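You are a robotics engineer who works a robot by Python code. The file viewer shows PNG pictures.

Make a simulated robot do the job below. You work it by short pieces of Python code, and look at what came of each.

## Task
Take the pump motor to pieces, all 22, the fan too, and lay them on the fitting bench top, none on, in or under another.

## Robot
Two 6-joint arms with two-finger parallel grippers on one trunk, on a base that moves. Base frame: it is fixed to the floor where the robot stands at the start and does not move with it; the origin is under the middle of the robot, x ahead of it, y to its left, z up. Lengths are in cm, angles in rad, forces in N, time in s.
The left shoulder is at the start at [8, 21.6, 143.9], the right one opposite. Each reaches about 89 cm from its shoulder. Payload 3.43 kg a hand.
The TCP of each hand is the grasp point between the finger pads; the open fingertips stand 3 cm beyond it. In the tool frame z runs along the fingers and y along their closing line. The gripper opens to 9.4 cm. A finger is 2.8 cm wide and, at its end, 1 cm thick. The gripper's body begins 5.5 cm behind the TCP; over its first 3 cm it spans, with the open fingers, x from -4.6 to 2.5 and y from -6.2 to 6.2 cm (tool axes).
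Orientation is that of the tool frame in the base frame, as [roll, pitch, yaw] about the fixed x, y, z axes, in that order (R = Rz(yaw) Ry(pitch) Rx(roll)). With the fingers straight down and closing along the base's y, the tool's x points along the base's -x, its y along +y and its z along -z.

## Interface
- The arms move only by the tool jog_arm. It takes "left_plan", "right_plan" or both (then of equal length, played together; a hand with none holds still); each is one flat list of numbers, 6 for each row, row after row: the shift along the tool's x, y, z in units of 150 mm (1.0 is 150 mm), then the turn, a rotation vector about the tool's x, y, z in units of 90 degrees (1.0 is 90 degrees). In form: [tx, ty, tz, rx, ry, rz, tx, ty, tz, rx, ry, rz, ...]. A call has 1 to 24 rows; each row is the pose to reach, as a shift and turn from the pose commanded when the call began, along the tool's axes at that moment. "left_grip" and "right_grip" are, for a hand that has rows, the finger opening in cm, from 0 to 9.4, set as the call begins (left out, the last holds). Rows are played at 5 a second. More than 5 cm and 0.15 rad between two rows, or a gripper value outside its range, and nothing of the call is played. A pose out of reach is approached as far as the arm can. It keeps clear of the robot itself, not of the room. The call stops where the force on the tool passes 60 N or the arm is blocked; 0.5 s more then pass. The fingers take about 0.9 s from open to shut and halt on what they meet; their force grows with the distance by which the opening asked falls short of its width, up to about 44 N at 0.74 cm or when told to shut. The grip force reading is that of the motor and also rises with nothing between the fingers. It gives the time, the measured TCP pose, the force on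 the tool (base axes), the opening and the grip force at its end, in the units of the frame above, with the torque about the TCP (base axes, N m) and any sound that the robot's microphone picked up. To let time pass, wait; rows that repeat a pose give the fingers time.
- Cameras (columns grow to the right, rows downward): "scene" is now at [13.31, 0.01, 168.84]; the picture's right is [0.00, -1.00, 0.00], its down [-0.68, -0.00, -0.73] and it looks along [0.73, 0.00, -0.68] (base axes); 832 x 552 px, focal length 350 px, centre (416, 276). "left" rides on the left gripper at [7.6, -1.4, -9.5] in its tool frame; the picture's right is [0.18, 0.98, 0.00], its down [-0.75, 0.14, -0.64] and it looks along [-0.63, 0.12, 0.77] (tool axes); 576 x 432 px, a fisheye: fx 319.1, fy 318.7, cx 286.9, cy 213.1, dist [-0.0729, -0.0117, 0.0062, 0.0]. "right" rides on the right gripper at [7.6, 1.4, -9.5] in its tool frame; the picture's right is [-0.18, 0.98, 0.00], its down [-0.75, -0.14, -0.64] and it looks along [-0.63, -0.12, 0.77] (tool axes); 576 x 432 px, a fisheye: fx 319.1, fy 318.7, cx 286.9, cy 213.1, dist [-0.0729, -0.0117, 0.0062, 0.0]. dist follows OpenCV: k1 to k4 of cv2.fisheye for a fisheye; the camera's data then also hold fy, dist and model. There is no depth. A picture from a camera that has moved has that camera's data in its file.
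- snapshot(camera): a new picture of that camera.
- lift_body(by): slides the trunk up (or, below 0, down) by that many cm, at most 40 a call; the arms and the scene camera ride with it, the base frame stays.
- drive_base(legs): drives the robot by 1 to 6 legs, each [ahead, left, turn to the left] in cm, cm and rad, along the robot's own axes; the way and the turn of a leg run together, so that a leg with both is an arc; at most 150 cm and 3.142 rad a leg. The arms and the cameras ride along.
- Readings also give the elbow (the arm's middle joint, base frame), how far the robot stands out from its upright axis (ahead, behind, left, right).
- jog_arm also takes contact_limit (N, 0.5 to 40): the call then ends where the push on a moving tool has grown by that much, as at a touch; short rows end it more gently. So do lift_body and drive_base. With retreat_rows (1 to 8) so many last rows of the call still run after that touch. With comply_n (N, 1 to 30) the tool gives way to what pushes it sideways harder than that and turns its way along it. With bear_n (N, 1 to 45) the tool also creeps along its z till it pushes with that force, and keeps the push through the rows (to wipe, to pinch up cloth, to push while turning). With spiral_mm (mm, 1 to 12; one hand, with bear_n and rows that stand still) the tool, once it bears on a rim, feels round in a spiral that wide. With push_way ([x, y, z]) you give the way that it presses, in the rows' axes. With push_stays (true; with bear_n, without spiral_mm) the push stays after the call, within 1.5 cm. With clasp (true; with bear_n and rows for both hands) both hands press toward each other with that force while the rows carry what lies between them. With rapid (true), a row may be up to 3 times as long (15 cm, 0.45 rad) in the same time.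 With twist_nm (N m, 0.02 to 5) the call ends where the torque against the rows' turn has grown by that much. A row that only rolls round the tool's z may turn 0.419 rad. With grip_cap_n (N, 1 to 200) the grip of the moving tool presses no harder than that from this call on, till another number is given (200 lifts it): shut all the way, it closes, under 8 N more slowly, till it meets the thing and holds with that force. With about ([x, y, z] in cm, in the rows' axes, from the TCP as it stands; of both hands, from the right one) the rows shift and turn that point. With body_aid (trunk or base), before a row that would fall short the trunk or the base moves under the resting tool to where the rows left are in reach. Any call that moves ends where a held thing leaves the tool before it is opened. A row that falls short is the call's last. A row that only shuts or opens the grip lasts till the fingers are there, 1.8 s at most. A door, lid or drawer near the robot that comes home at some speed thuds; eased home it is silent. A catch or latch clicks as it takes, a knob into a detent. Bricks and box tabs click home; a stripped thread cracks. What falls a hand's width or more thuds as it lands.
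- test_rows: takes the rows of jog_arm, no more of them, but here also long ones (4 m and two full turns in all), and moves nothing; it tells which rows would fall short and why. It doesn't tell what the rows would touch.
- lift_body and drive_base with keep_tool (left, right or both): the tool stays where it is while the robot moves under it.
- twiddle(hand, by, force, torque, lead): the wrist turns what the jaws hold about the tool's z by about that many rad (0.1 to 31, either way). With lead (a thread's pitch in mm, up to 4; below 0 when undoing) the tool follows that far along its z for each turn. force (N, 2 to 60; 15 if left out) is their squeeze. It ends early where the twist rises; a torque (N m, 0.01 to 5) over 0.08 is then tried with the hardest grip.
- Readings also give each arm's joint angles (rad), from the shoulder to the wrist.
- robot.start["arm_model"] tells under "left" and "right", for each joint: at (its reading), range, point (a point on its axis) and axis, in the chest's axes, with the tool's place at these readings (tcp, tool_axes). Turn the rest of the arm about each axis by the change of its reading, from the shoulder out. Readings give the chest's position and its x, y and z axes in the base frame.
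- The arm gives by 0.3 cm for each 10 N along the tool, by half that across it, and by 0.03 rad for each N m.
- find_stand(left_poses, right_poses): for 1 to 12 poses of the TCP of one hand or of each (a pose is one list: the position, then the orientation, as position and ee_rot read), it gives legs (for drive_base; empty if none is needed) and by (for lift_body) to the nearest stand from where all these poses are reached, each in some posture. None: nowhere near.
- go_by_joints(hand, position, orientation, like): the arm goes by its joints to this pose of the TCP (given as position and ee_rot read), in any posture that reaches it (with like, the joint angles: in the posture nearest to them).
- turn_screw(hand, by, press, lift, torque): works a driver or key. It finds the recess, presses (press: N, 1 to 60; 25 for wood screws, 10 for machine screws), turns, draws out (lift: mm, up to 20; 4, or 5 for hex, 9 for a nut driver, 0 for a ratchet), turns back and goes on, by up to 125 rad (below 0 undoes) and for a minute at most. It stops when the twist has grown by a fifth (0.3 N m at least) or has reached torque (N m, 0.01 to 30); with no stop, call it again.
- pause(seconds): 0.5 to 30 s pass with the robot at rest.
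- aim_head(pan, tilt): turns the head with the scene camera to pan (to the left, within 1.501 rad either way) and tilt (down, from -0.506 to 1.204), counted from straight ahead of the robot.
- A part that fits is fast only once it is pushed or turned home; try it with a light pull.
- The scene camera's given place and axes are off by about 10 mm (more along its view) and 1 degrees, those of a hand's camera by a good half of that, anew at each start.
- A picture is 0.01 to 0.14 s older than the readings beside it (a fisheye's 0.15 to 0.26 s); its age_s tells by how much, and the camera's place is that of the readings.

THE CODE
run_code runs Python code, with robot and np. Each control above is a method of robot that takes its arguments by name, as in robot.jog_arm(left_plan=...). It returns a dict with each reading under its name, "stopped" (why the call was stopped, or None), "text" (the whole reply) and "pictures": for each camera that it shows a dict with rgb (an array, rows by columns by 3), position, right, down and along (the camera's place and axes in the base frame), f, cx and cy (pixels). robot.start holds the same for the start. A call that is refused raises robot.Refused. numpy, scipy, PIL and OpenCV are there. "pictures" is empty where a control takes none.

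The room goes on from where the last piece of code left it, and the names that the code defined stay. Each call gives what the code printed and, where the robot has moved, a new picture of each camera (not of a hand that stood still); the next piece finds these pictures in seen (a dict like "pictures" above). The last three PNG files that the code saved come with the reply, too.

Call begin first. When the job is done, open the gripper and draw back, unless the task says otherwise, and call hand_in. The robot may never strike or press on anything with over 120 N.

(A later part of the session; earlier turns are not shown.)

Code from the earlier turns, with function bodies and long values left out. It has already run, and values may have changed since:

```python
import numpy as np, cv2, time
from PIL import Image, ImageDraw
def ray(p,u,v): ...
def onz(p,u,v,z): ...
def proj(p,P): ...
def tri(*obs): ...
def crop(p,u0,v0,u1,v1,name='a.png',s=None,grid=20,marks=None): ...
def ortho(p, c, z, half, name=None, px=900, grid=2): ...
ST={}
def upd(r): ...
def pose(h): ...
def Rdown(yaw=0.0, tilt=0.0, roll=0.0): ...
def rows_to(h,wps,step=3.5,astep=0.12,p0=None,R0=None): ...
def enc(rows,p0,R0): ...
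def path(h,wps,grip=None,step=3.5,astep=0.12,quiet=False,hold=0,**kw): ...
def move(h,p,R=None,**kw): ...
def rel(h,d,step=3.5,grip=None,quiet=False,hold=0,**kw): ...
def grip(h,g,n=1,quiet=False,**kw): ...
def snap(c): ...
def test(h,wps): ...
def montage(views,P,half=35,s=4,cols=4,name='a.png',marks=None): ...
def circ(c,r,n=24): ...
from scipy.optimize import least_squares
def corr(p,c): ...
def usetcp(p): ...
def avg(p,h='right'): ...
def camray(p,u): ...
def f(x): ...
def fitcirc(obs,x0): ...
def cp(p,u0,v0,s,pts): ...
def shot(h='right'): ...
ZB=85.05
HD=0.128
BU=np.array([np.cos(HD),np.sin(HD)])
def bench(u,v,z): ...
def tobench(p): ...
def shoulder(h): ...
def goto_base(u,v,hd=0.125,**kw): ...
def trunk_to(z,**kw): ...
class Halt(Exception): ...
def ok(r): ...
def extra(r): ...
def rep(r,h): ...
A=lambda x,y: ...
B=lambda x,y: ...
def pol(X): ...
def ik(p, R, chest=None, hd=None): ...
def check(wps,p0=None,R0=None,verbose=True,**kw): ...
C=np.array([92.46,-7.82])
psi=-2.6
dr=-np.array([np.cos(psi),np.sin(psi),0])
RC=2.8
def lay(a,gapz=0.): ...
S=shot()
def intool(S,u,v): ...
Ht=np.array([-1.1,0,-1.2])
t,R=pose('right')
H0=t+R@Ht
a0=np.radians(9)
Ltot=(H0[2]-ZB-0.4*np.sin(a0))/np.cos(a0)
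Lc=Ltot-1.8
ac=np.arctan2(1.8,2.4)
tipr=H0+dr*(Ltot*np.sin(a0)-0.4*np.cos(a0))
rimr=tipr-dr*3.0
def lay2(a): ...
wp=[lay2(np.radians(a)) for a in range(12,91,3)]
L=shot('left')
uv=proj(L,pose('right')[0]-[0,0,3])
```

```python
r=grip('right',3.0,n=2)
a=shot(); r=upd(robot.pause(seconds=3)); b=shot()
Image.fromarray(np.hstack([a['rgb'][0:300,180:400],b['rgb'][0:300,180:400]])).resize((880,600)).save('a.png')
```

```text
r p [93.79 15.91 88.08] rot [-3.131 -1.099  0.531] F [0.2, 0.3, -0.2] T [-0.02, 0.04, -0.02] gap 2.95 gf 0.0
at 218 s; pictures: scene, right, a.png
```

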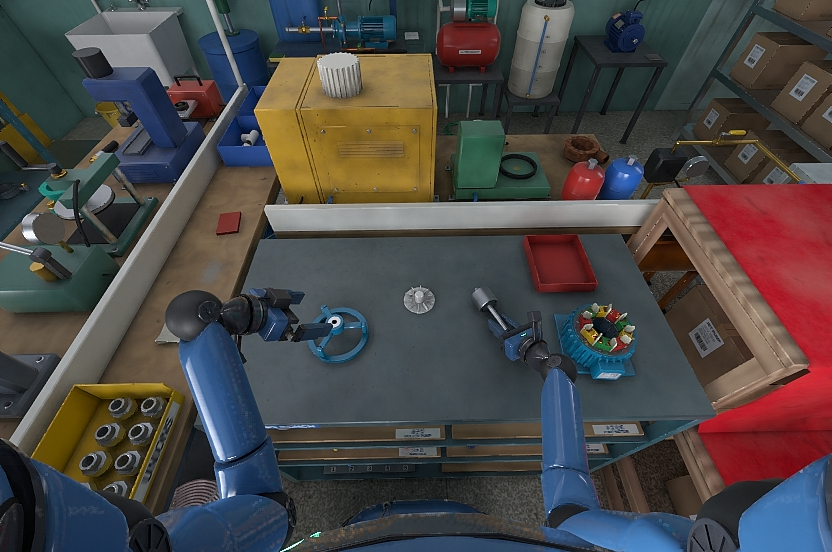

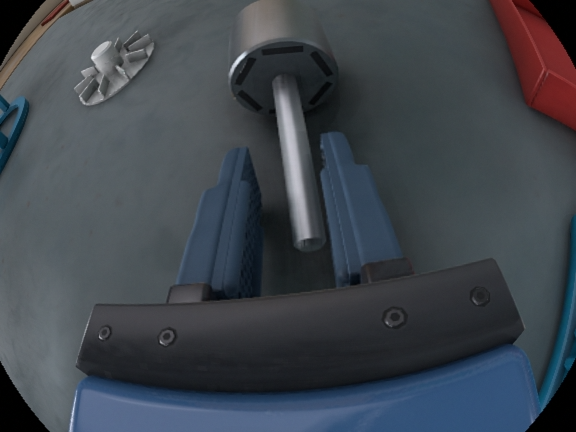

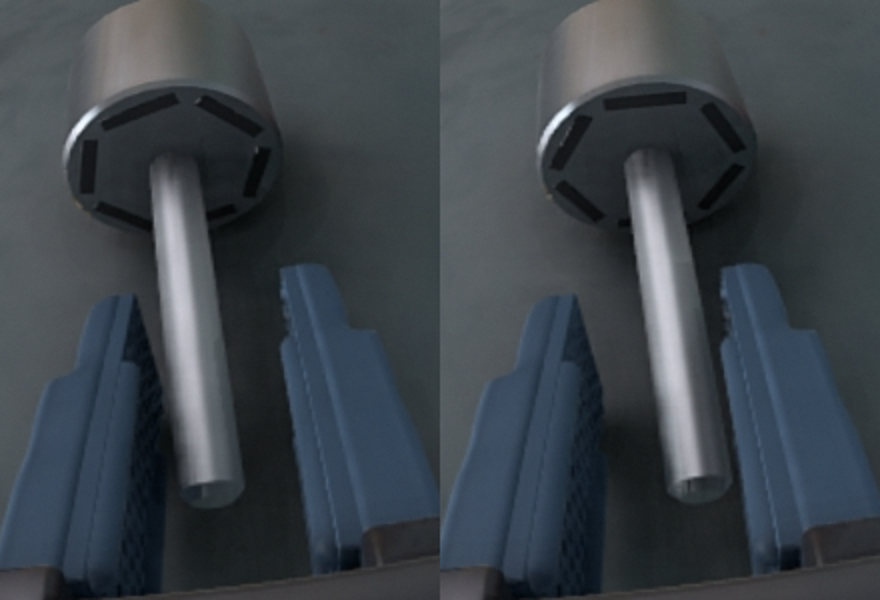

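```python
ims=[]
for i in range(5):
    ims.append(shot()['rgb'][0:300,200:380]); r=upd(robot.pause(seconds=1.5))
Image.fromarray(np.hstack(ims)).save('a.png')
print([np.abs(a.astype(float)-ims[-1])[30:120].mean() for a in ims])
```

```text
[np.float64(1.7371604938271605), np.float64(2.0368930041152264), np.float64(5.65), np.float64(1.9919135802469137), np.float64(0.0)]
at 226 s; pictures: scene, a.png
```

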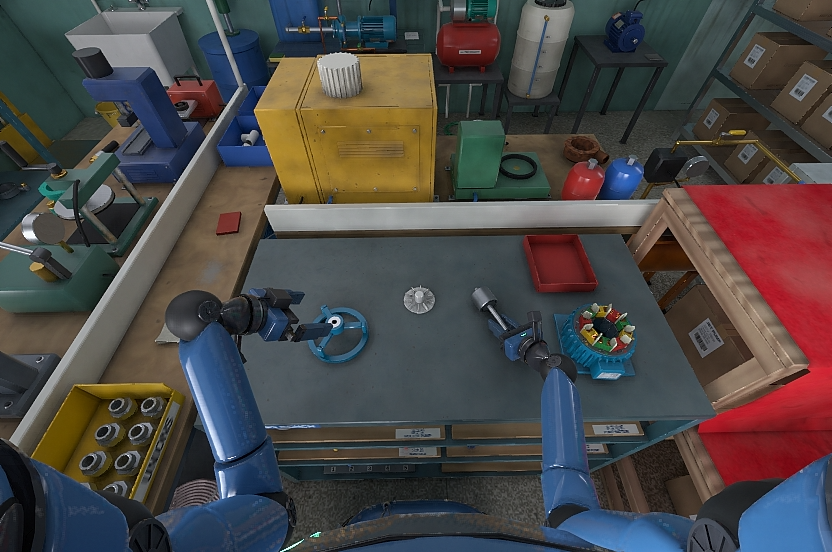

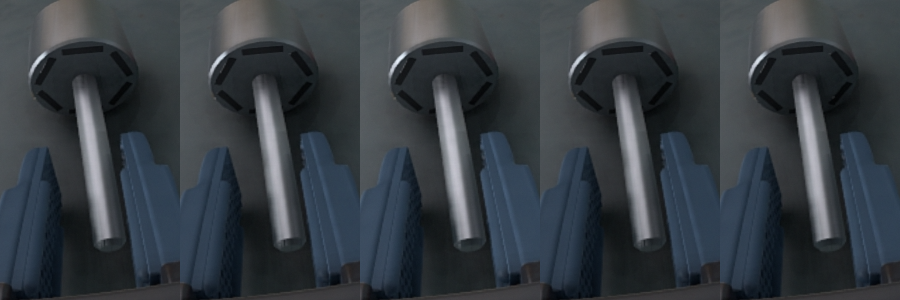

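```python
r=grip('right',6.0,n=2)
ims=[]
for i in range(3):
    ims.append(shot()['rgb'][0:300,180:400]); r=upd(robot.pause(seconds=2))
Image.fromarray(np.hstack(ims)).save('a.png')
r=ok(rel('right',[-1,-0.6,6],step=1.5))
wp=[(bench(24,15,101),Rdown(-2.3,-0.4)),(bench(24,15,101),Rdown(-1.8,0))]
print(check(wp)); r=ok(path('right',wp,hold=1))
```

```text
r p [93.83 15.91 88.1 ] rot [-3.129 -1.096  0.531] F [-0.1, -1.1, 0.0] T [0.0, -0.01, -0.01] gap 5.96 gf 0.1  
r p [92.82 15.33 93.81] rot [-3.131 -1.096  0.533] F [-0.6, 0.2, 0.4] T [-0.01, 0.01, 0.01] gap 5.96 gf 0.0  
margin 0.041 at row 12/13 [ 95.489  17.941 101.   ] [-0.016  0.487  1.479  0.    -1.966 -1.94 ] jump 0.14
0.041377427228684205
r p [ 95.28  17.98 101.08] rot [ 3.14  -0.001  1.339] F [0.8, 0.8, -0.7] T [0.03, -0.01, 0.01] gap 5.96 gf 0.0
at 237 s; pictures: scene, right, a.png
```

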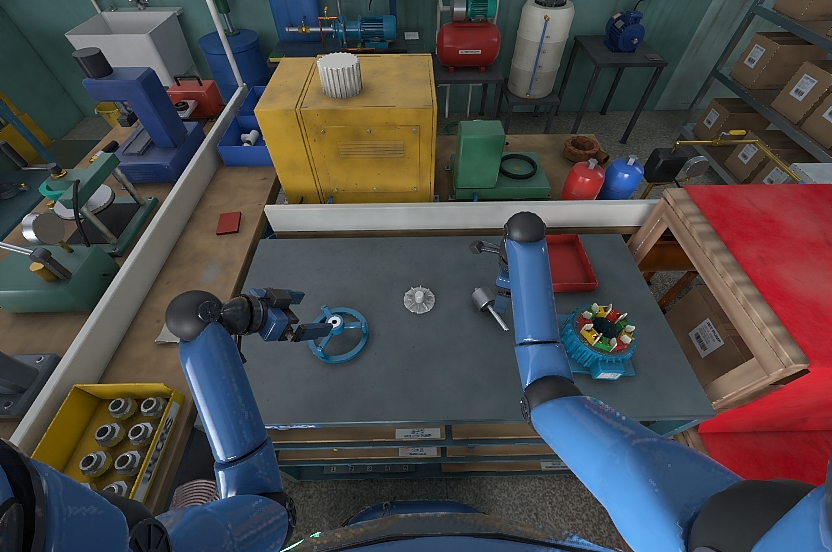

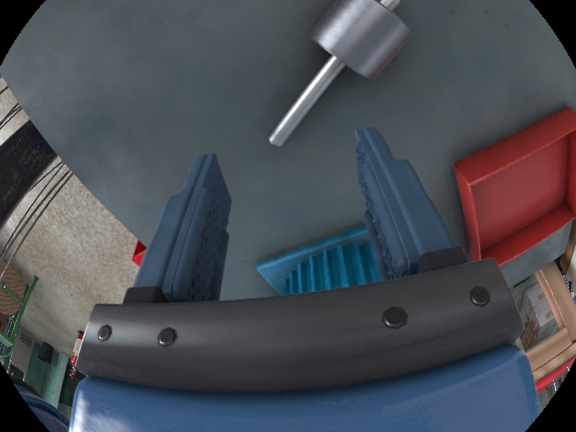

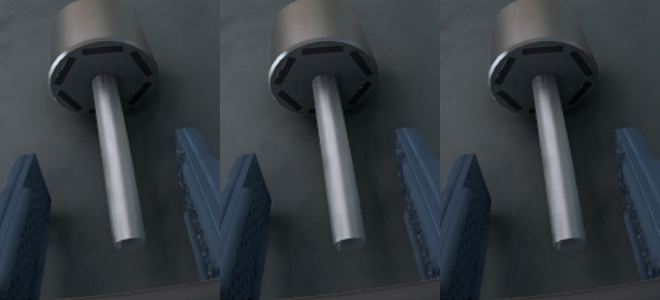

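```python
r=trunk_to(150.7)
a=0.12+0.45
r=path('left',[(shoulder('left')+[47*np.cos(a),47*np.sin(a),-24],Rdown(0.1,1.0))])
r=goto_base(-38,36)
print(np.linalg.norm(shoulder('right')[:2]-C))
V4=[]
for yaw,back,z,tilt in [(-1.8,0,103,0),(-0.7,-3,103,0),(0.5,1,103,0),(1.7,-3,103,0)]:
    xy=C-back*np.array([np.cos(yaw),np.sin(yaw)])
    r=ok(move('right',[*xy,z],Rdown(yaw,tilt),hold=2,quiet=True,astep=0.14,grip=9.4))
    V4.append(shot())
crop(V4[0],160,0,420,250,'a.png',s=4);crop(V4[2],160,10,420,260,'b.png',s=4)
ims=[ortho(p,C,96.7,7.5,px=520) for p in V4]
Image.fromarray(np.vstack([np.hstack(ims[:2]),np.hstack(ims[2:])])).save('c.png')
```

```text
trunk [34.58, 31.23, 150.41] None 
l p [ 79.72  78.85 126.42] rot [ 3.14   0.996 -3.044] F [-0.8, 0.0, 0.4] T [0.0, 0.03, -0.01] gap 9.41 gf 0.0  
base [31.59, 30.75, 0.12] [-37.741  35.861] None 
54.297821583824145
at 252 s; pictures: scene, right, left, a.png, b.png, c.png
```

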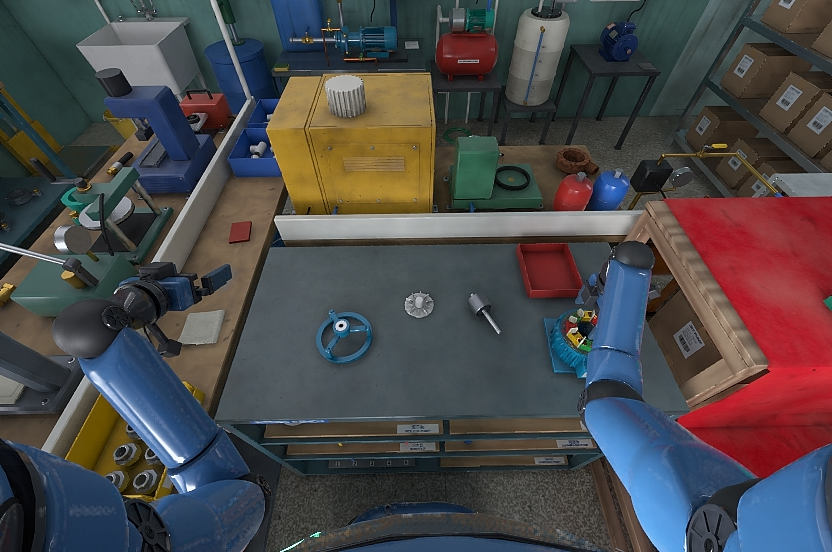

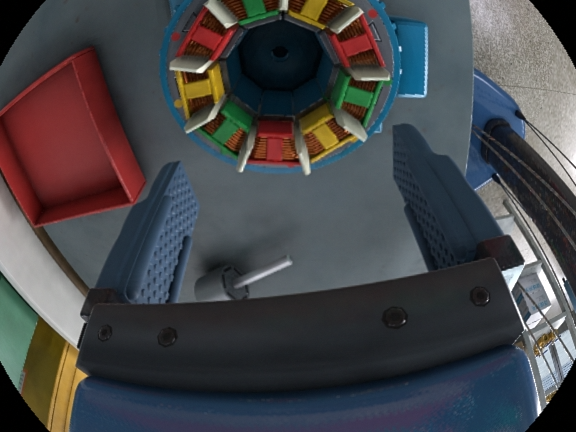

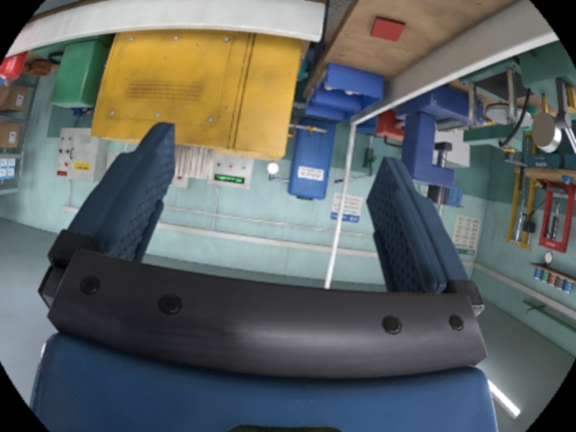

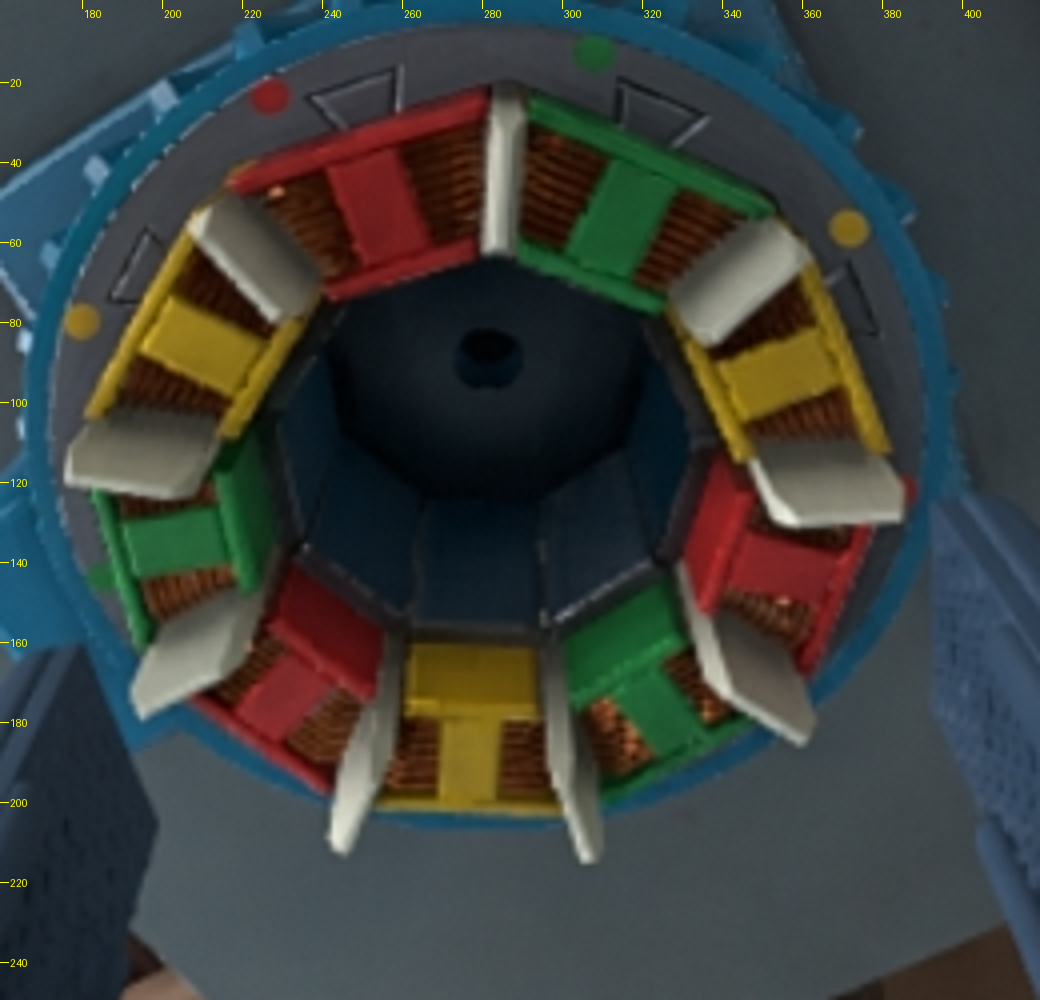

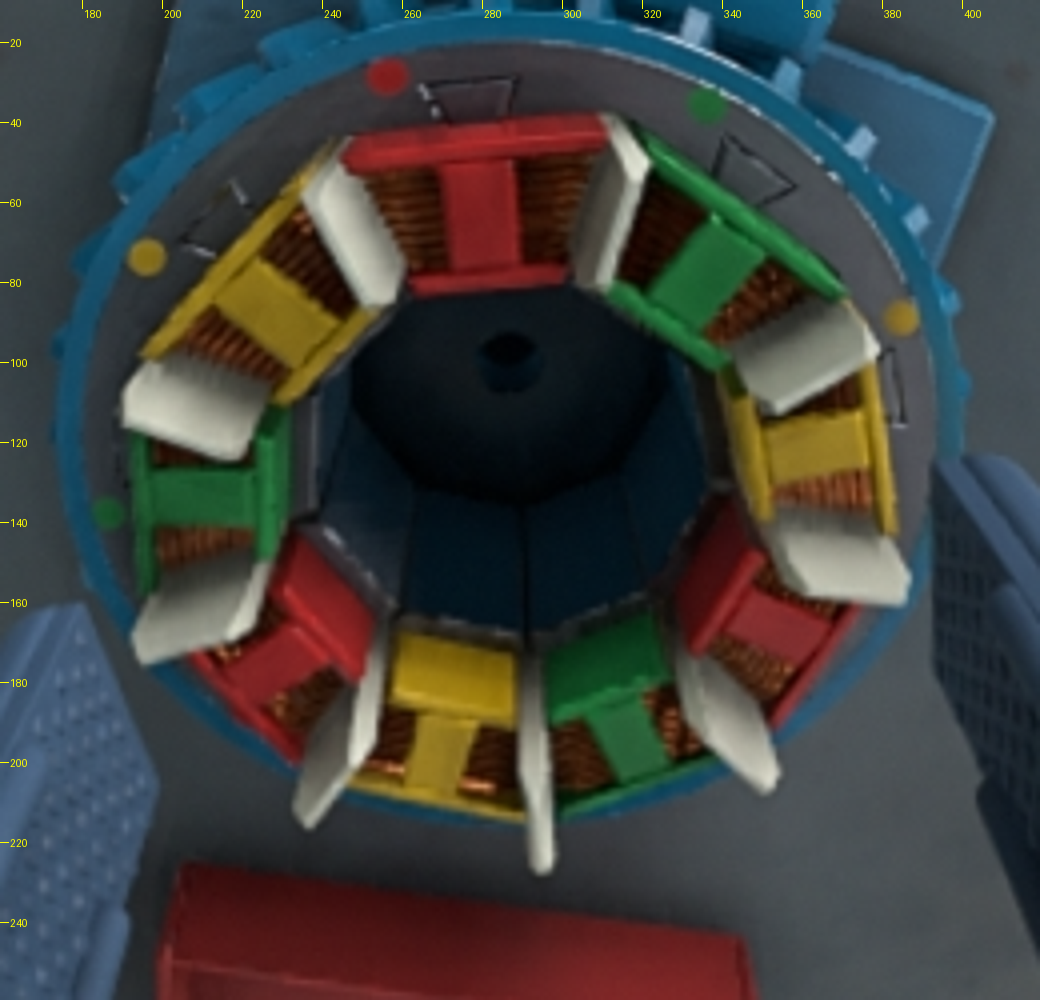

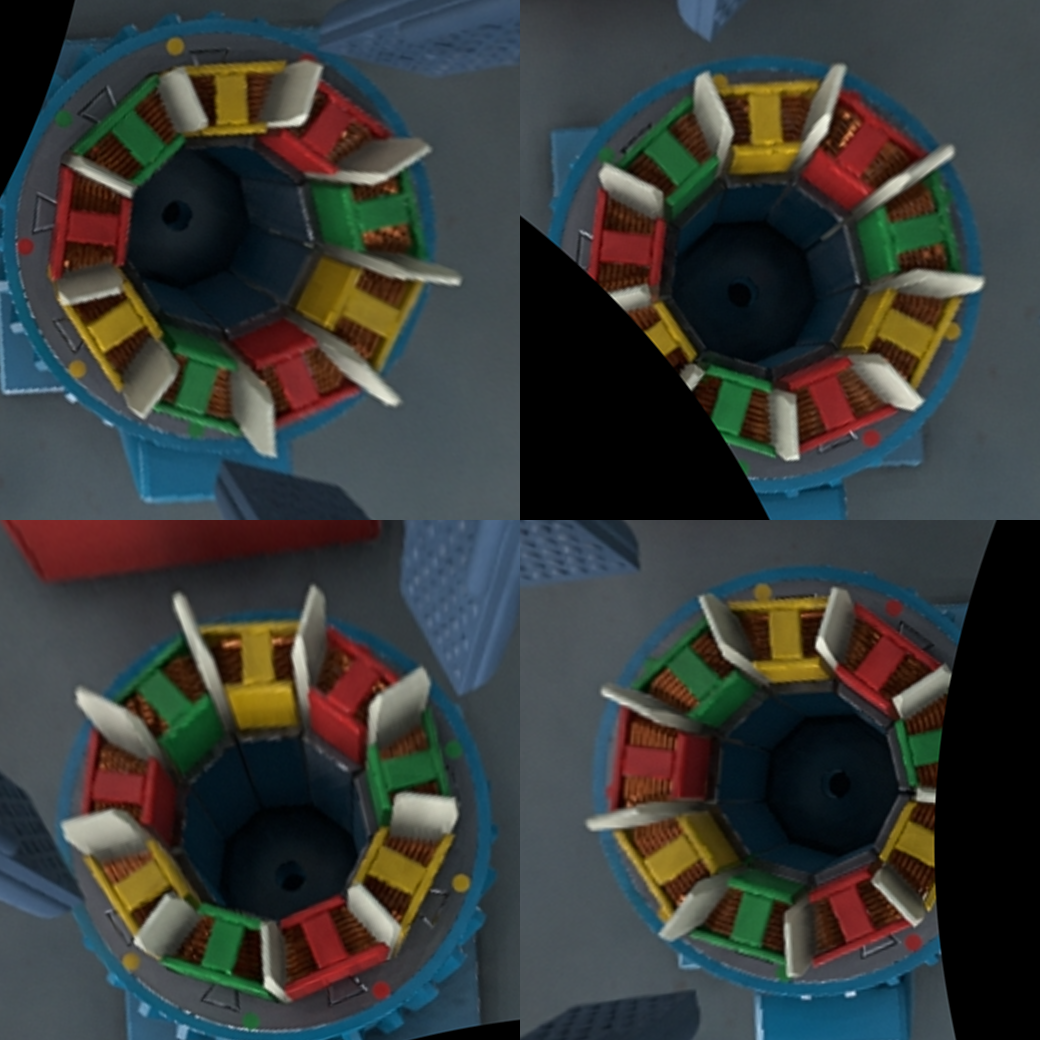

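```python
A=lambda x,y:(V4[0],160+x/4-.5,y/4-.5); B=lambda x,y:(V4[2],160+x/4-.5,10+y/4-.5)
for n,o in [('dot g',(A(103,577),B(707,105))),('dot y',(A(81,322),B(901,318))),('tab r',(A(288,697),B(479,213))),('tab g',(A(170,542),B(707,270))),('tab y',(A(198,345),B(815,445))),('tab r2',(A(378,206),B(778,622))),('tab g2',(A(622,219),B(625,740))),('tab y2',(A(777,376),B(441,754))),('tab r3',(A(783,565),B(280,662))),('tab g3',(A(660,712),B(200,494))),('tab y3',(A(470,758),B(277,312))),('hole',(A(488,358),B(511,363)))]:
    X,e=tri(*o); print(n,X,e,pol(X))
def onplane(o,th,off=0):
    O,d=ray(*o); th=np.radians(th); n=np.array([-np.sin(th),np.cos(th),0]); c=np.r_[C,0]+off*n
    X=O+d*((c-O)@n)/(d@n); return np.array([(X[:2]-C)@[np.cos(th),np.sin(th)],X[2]])
print([onplane(A(*q),-17.2,0.15) for q in [(903,485),(893,512),(795,517),(765,495),(756,462),(886,452)]])
print([onplane(A(*q),142.8,-0.15) for q in [(80,478),(70,455),(175,490),(205,470),(216,438),(88,420)]])
print([onplane(A(*q),2.8,0) for q in [(722,392),(846,362),(860,358),(712,396)]])
print([onplane(A(*q),122.8,0) for q in [(250,370),(147,321),(135,315),(262,378)]])
print([onplane(A(*q),-117.2,0) for q in [(470,718),(470,810),(470,646),(470,626)]])
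```

```text
dot g [85.729 -6.991 93.34 ] [0.073 0.073] [  6.782 172.975  93.34 ]
dot y [87.825 -2.82  93.357] [0.085 0.085] [  6.817 132.832  93.357]
tab r [88.226 -9.682 95.036] [0.084 0.084] [   4.626 -156.262   95.036]
tab g [87.956 -6.425 95.066] [0.06 0.06] [  4.715 162.793  95.066]
tab y [89.922 -3.859 95.062] [0.048 0.048] [  4.705 122.653  95.062]
tab r2 [93.04 -3.12 95.  ] [0.097 0.097] [ 4.735 82.97  95.   ]
tab g2 [95.962 -4.62  95.076] [0.062 0.062] [ 4.744 42.422 95.076]
tab y2 [97.119 -7.511 95.223] [0.084 0.084] [ 4.669  3.789 95.223]
tab r3 [ 96.243 -10.523  95.076] [0.096 0.096] [  4.649 -35.552  95.076]
tab g3 [ 93.595 -12.385  95.048] [0.059 0.059] [  4.704 -76.041  95.048]
tab y3 [ 90.42  -11.95   95.095] [0.074 0.074] [   4.606 -116.284   95.095]
hole [92.515 -7.763 88.116] [0.11 0.11] [ 0.079 46.199 88.116]
[array([ 6.102, 95.986]), array([ 5.698, 96.876]), array([ 4.315, 96.888]), array([ 4.048, 96.116]), array([ 4.14 , 94.907]), array([ 6.196, 94.732])]
[array([ 5.399, 96.983]), array([ 5.762, 96.288]), array([ 4.073, 96.918]), array([ 3.825, 96.126]), array([ 3.912, 94.928]), array([ 5.899, 94.949])]
[array([ 3.902, 94.999]), array([ 5.684, 95.639]), array([ 5.889, 95.68 ]), array([ 3.746, 94.999])]
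[array([ 3.81 , 94.933]), array([ 5.495, 95.079]), array([ 5.697, 95.08 ]), array([ 3.598, 94.993])]
[array([ -1.554, 103.153]), array([ -2.511, 105.638]), array([-0.151, 99.588]), array([ 0.45 , 98.073])]
at 252 s; pictures: none, as the robot has not moved
```

```python
C=np.array([92.47,-7.80]); PH=3.0
def wrap(a): return (a+np.pi)%(2*np.pi)-np.pi
def yaw_for(thdeg,ref=-0.35):
    th=np.radians(thdeg); c=[ref+wrap(th+s*np.pi/2-ref) for s in (1,-1)]
    return min(c,key=lambda a:abs(a-ref))
def at(thdeg,r,z): th=np.radians(thdeg); return np.r_[C+r*np.array([np.cos(th),np.sin(th)]),z]
def force(sec=0.6):
    r=upd(robot.pause(seconds=sec)); return np.array(ST['right_contact_force'])
def nudge(d,**kw):
    p0,R0=pose('right'); return upd(robot.jog_arm(right_plan=enc([(p0+np.array(d),R0)]*2,p0,R0),**kw))
def relax(n=2):
    for i in range(n):
        F=force()
        if np.hypot(*F[:2])<1.5: break
        print('  relax',F); nudge([F[0]*0.014,F[1]*0.014,0])
def sep_grasp(th):
    R=Rdown(yaw_for(th))
    wp=[(at(th,4.9,102),R)]; assert check(wp,verbose=False)>0
    ok(path('right',wp,grip=3.4,astep=0.14,hold=1,quiet=True))
    ok(move('right',at(th,4.9,98.25),R,step=0.5,contact_limit=4,hold=1,quiet=True))
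    S=shot(); crop(S,200,60,380,240,'a.png',s=4)
    grip('right',0,grip_cap_n=25)
    relax()
sep_grasp(PH+60)
r=rel('right',[0,0,1.0],step=0.2,contact_limit=15,hold=2)
crop(shot(),200,60,380,240,'b.png',s=4)
```

```text
r p [94.82 -3.35 98.35] rot [3.141 0.    2.676] F [0.0, -0.7, 1.1] T [-0.03, 0.05, 0.02] gap 1.82 gf 25.5  
r p [94.79 -3.41 99.35] rot [3.141 0.    2.676] F [0.1, -0.7, 0.1] T [-0.02, 0.0, 0.03] gap 1.8 gf 25.7
at 261 s; pictures: scene, right, a.png, b.png
```

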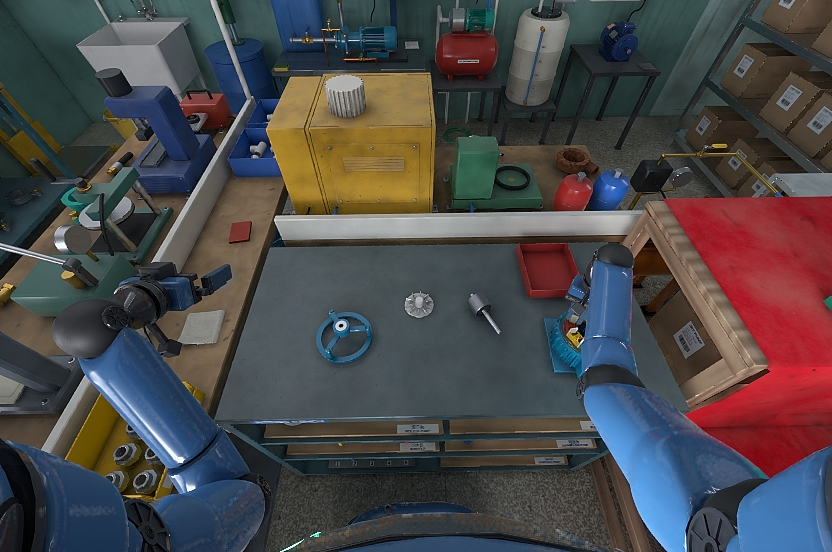

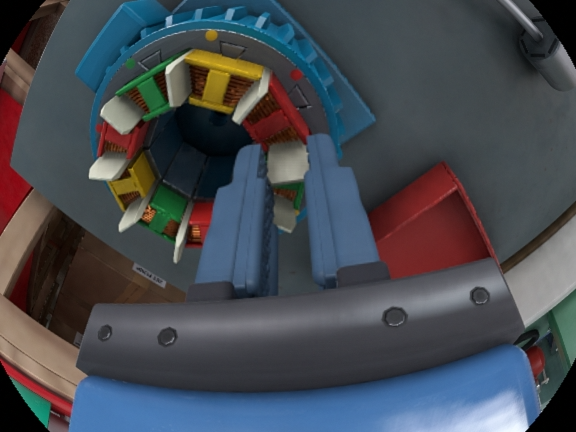

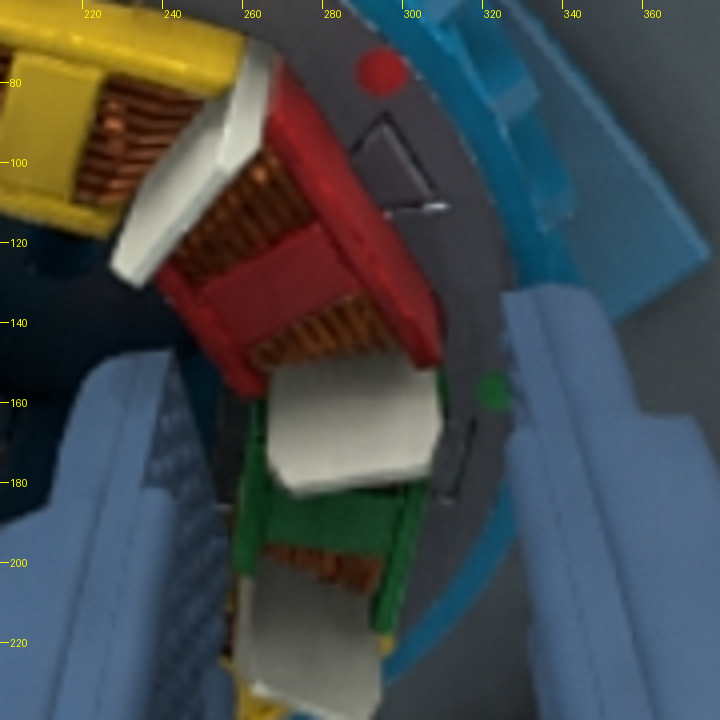

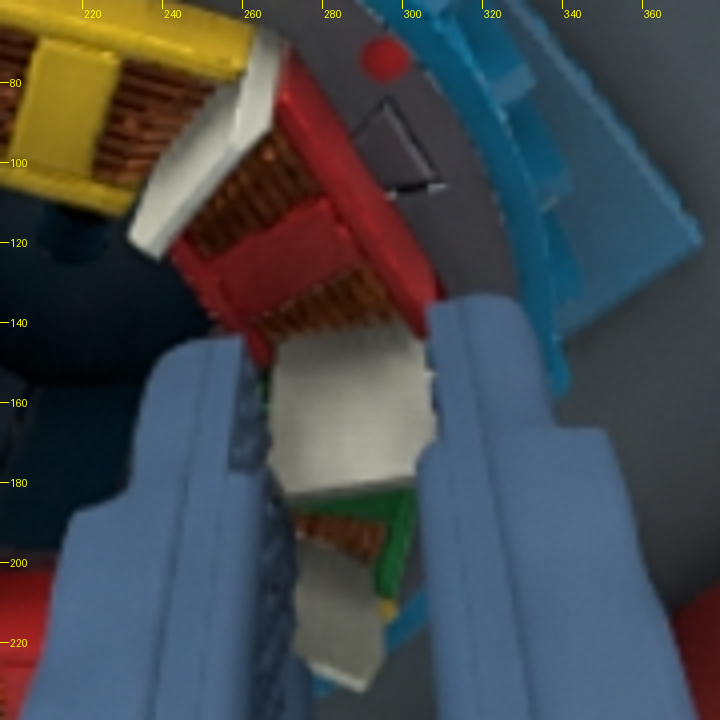

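```python
r=ok(rel('right',[0,0,10.3],step=0.5,contact_limit=6,hold=1))
S=shot(); crop(S,200,20,380,240,'a.png',s=4)
```

```text
r p [ 94.67  -3.34 109.74] rot [3.141 0.    2.676] F [0.3, 1.0, 0.5] T [-0.04, -0.01, -0.01] gap 1.8 gf 25.5
at 266 s; pictures: scene, right, a.png
```

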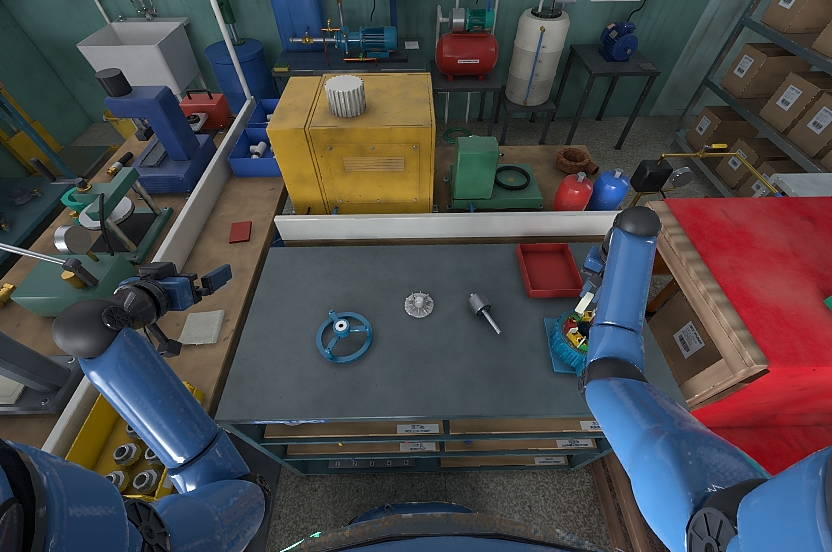

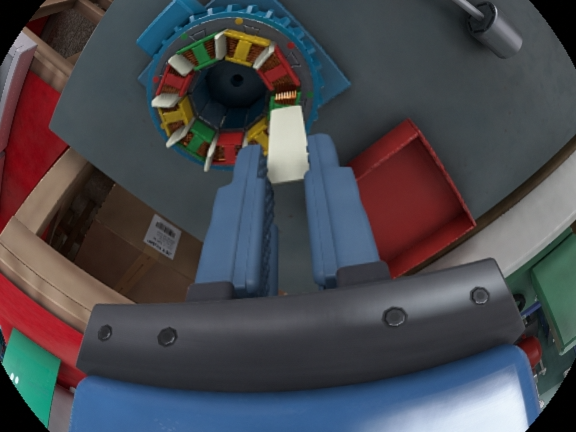

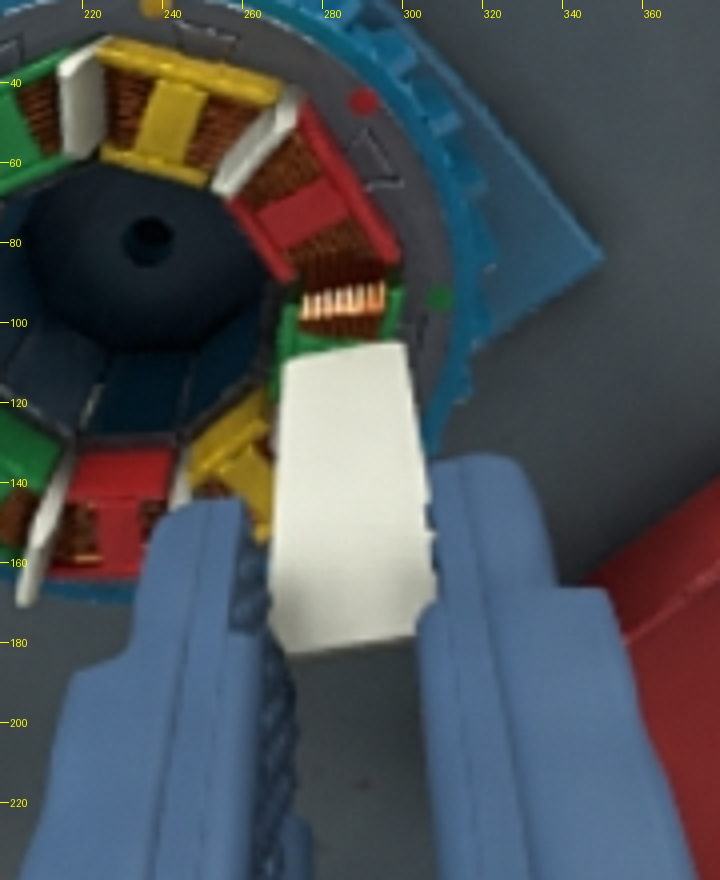

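```python
def tool_on_x(S,u,v,x=0.15):
    o,d=intool(S,u,v); return o+d*(x-o[0])/d[0]
def tool_pair(S,a,b,w):
    o,d1=intool(S,*a); o,d2=intool(S,*b)
    s=least_squares(lambda k:np.r_[(d2*k[1]-d1*k[0])[[0,2]]*0.2,(d2*k[1]-d1*k[0])[1]-w],[15,15]).x
    return o+d1*s[0],o+d2*s[1]
for uv in [(270,109.5),(300.5,105),(271,182),(303,178)]: print(tool_on_x(S,*uv))
print(tool_pair(S,(270,109.5),(300.5,105),2.0))
crop(seen['scene'],560,270,620,340,'a.png',s=12,grid=10)
```

```text
[ 0.15  -1.128 10.119]
[0.15  0.865 9.994]
[ 0.15  -0.778  1.558]
[0.15  0.553 1.484]
(array([ 0.122, -1.137, 10.196]), array([ 0.081,  0.863, 10.181]))
at 266 s; pictures: a.png
```

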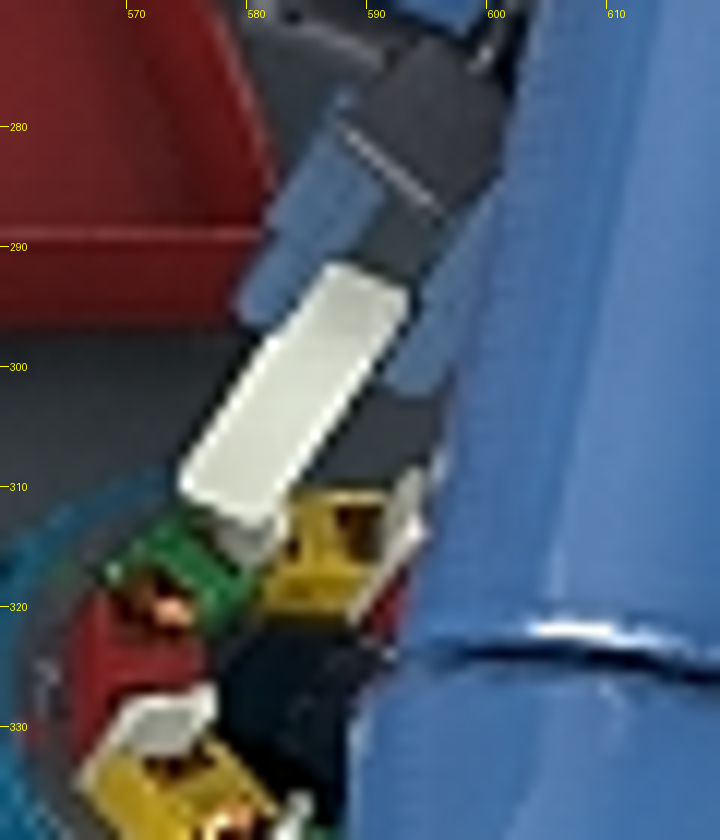

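```python
U3=np.r_[BU,0]; Z3=np.array([0,0,1.])
PV=2.55; LS=7.6
def sep_pose(v,a,tilt,up=0.,ufar=13.0):
    R=Rdown(HD,tilt); P=bench(ufar,v,ZB+0.17+up)+LS*(-U3*np.sin(a)+Z3*np.cos(a))
    return P-R[:,2]*PV,R
def sep_carry(v):
    p,R=pose('right'); u0,v0=tobench(p)
    y0=ST['right_ee_rot'][2]+np.pi; y0=wrap(y0)
    wp=[(bench(max(u0,17),4,p[2]),Rdown(y0+np.clip(HD-y0,-0.8,0.8),0.15)),(bench(12,max(v*0.6,8),103),Rdown(HD,0.5)),sep_pose(v,0.7,0.7,1.5)]
    m=check(wp,verbose=False); assert m>0.0,m
    ok(path('right',wp,astep=0.14,hold=1,quiet=True))
sep_carry(46)
S=shot(); print(pose('right')[0])
ortho(S,bench(8,46,0),ZB,15,'a.png')
```

```text
[74.24 46.51 94.4 ]
at 270 s; pictures: scene, right, a.png
```

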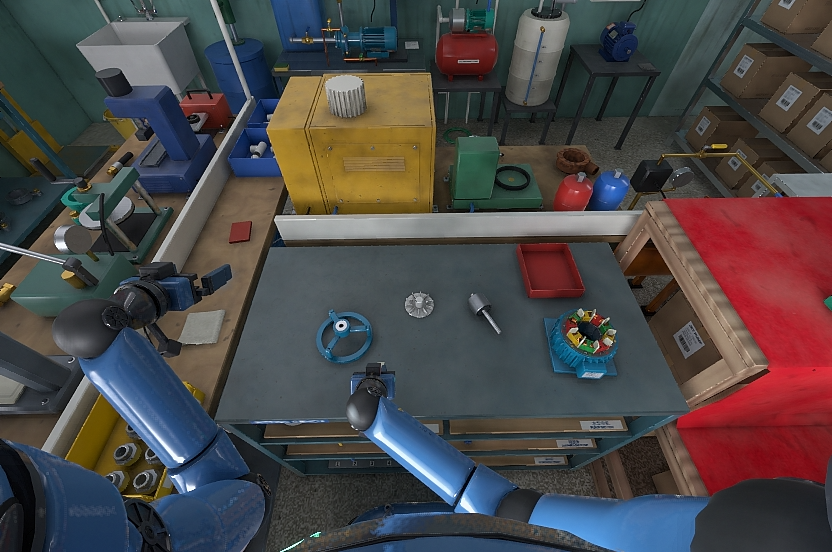

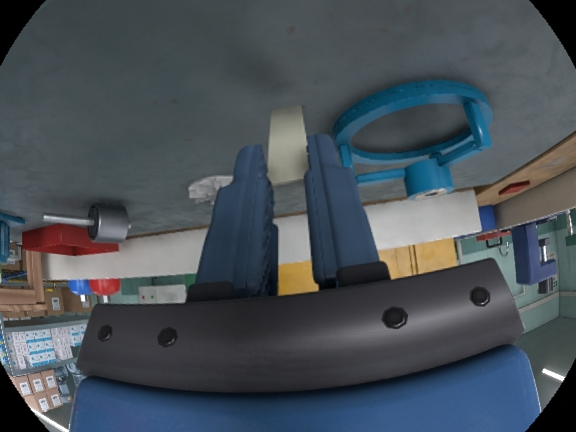

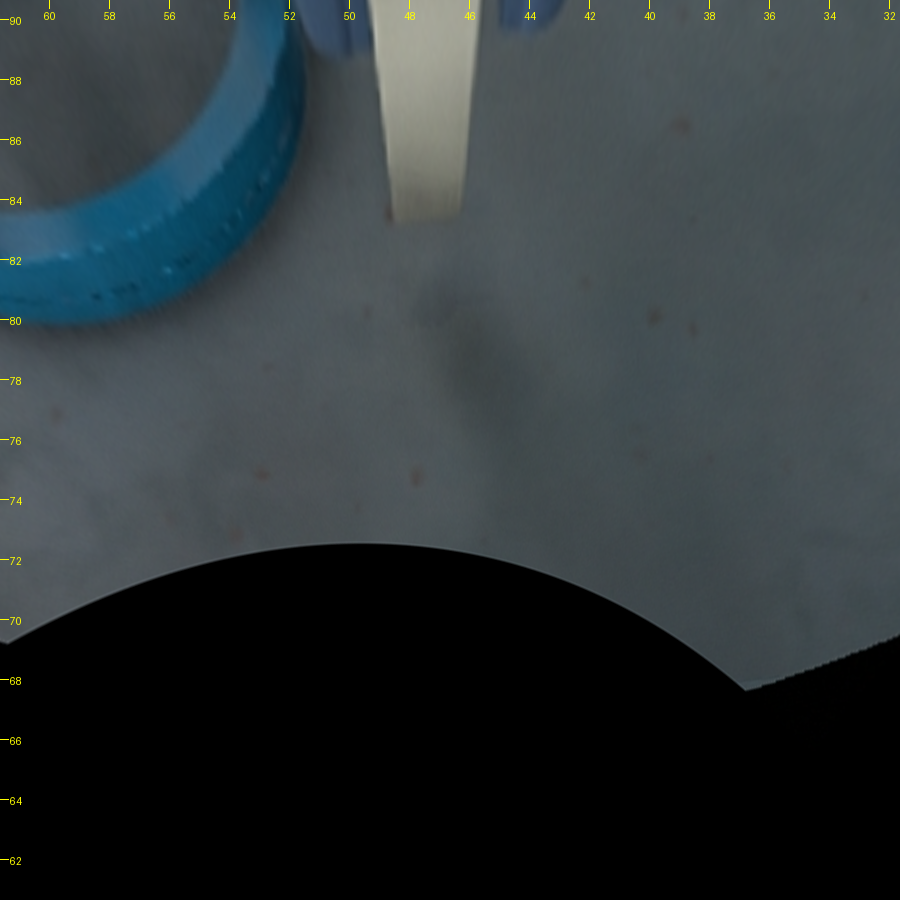

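```python
print([tobench(onz(V4[3],*q,ZB)) for q in [(471,20),(471,120)]],[tobench(onz(seen['scene'],*q,ZB)) for q in [(300,420),(500,415),(680,411)]])
def sep_lay(v,ufar=13.0):
    grip('right',0,grip_cap_n=12,quiet=True)
    wp=[sep_pose(v,0.7,0.7,0.6,ufar),sep_pose(v,0.7,0.7,0.1,ufar)]
    for s in np.linspace(0,1,13)[1:]:
        wp.append(sep_pose(v,0.7+s*(1.47-0.7),0.7*(1-s),0,ufar))
    assert check(wp,verbose=False)>0
    return path('right',wp,contact_limit=8,hold=1)
r=sep_lay(46,13.5)
crop(shot(),200,60,380,240,'a.png',s=4)
```

```text
[array([ -0.855, -12.373]), array([-0.852, -1.176])] [array([-0.273, 64.232]), array([ 0.626, 15.204]), array([  1.327, -29.618])]
r p [73.64 46.42 88.46] rot [ 3.138  0.008 -3.015] F [0.1, 0.9, 0.8] T [-0.02, -0.09, 0.05] gap 1.86 gf 12.5
at 275 s; pictures: scene, right, a.png
```

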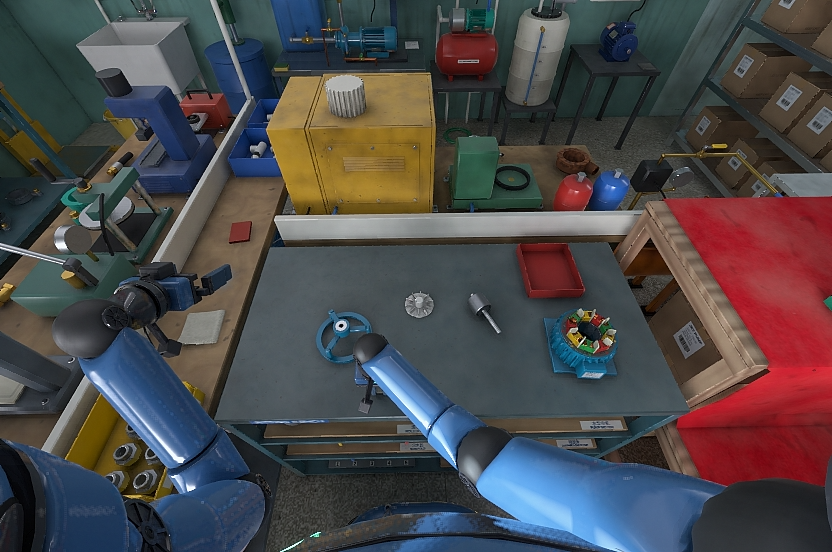

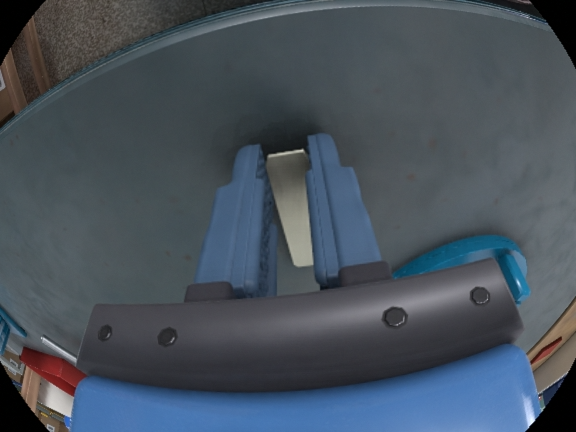

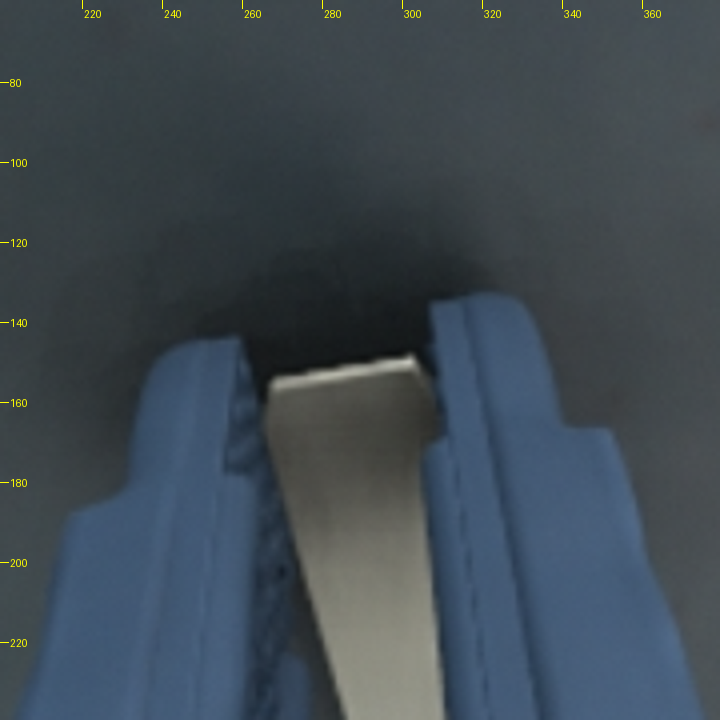

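```python
def sep_release():
    grip('right',3.4,quiet=True)
    ok(rel('right',[0,0,5],step=1.7,quiet=True))
    return shot()
def to_motor(z=103):
    p,R=pose('right'); u0,v0=tobench(p)
    wp=[(bench(max(u0,13),max(v0*0.8,7),101),None),(bench(17,2,z),Rdown(0))]
    assert check(wp,verbose=False)>0
    ok(path('right',wp,quiet=True))
def sep_cycle(th,v):
    to_motor(); sep_grasp(th)
    g=ST['right_finger_gap']
    if not 1.6<g<2.05: raise Halt('gap %s'%g)
    ok(rel('right',[0,0,1.0],step=0.25,contact_limit=12,quiet=True))
    p,R=pose('right'); h=10.0
    while ik(p+[0,0,h],R)[1]<0.01: h-=0.2
    assert h>8.6,h
    ok(rel('right',[0,0,h],step=0.5,contact_limit=7,hold=1))
    S1=shot()
    if not 1.6<ST['right_finger_gap']<2.05: raise Halt('lost')
    sep_carry(v); ok(sep_lay(v,13.5)); S2=sep_release()
    return S1,S2
S0=sep_release()
S1,S2=sep_cycle(PH+100,41)
Image.fromarray(np.hstack([S0['rgb'][:300,140:440],S1['rgb'][:300,140:440],S2['rgb'][:300,140:440]])).save('b.png')
```

```text
r p [91.56 -3.1  97.93] rot [-3.141  0.004 -2.921] F [-0.2, -1.3, 0.9] T [-0.01, -0.03, -0.02] gap 1.81 gf 26.2  
r p [ 91.38  -3.   109.1 ] rot [-3.14   0.004 -2.921] F [-0.4, 0.2, -0.7] T [-0.03, 0.01, 0.01] gap 1.81 gf 25.9  
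r p [74.3  41.22 88.62] rot [-3.141 -0.005 -3.016] F [-1.0, -0.4, 2.5] T [0.01, -0.15, 0.0] gap 1.87 gf 12.7
at 302 s; pictures: scene, right, a.png, b.png
```

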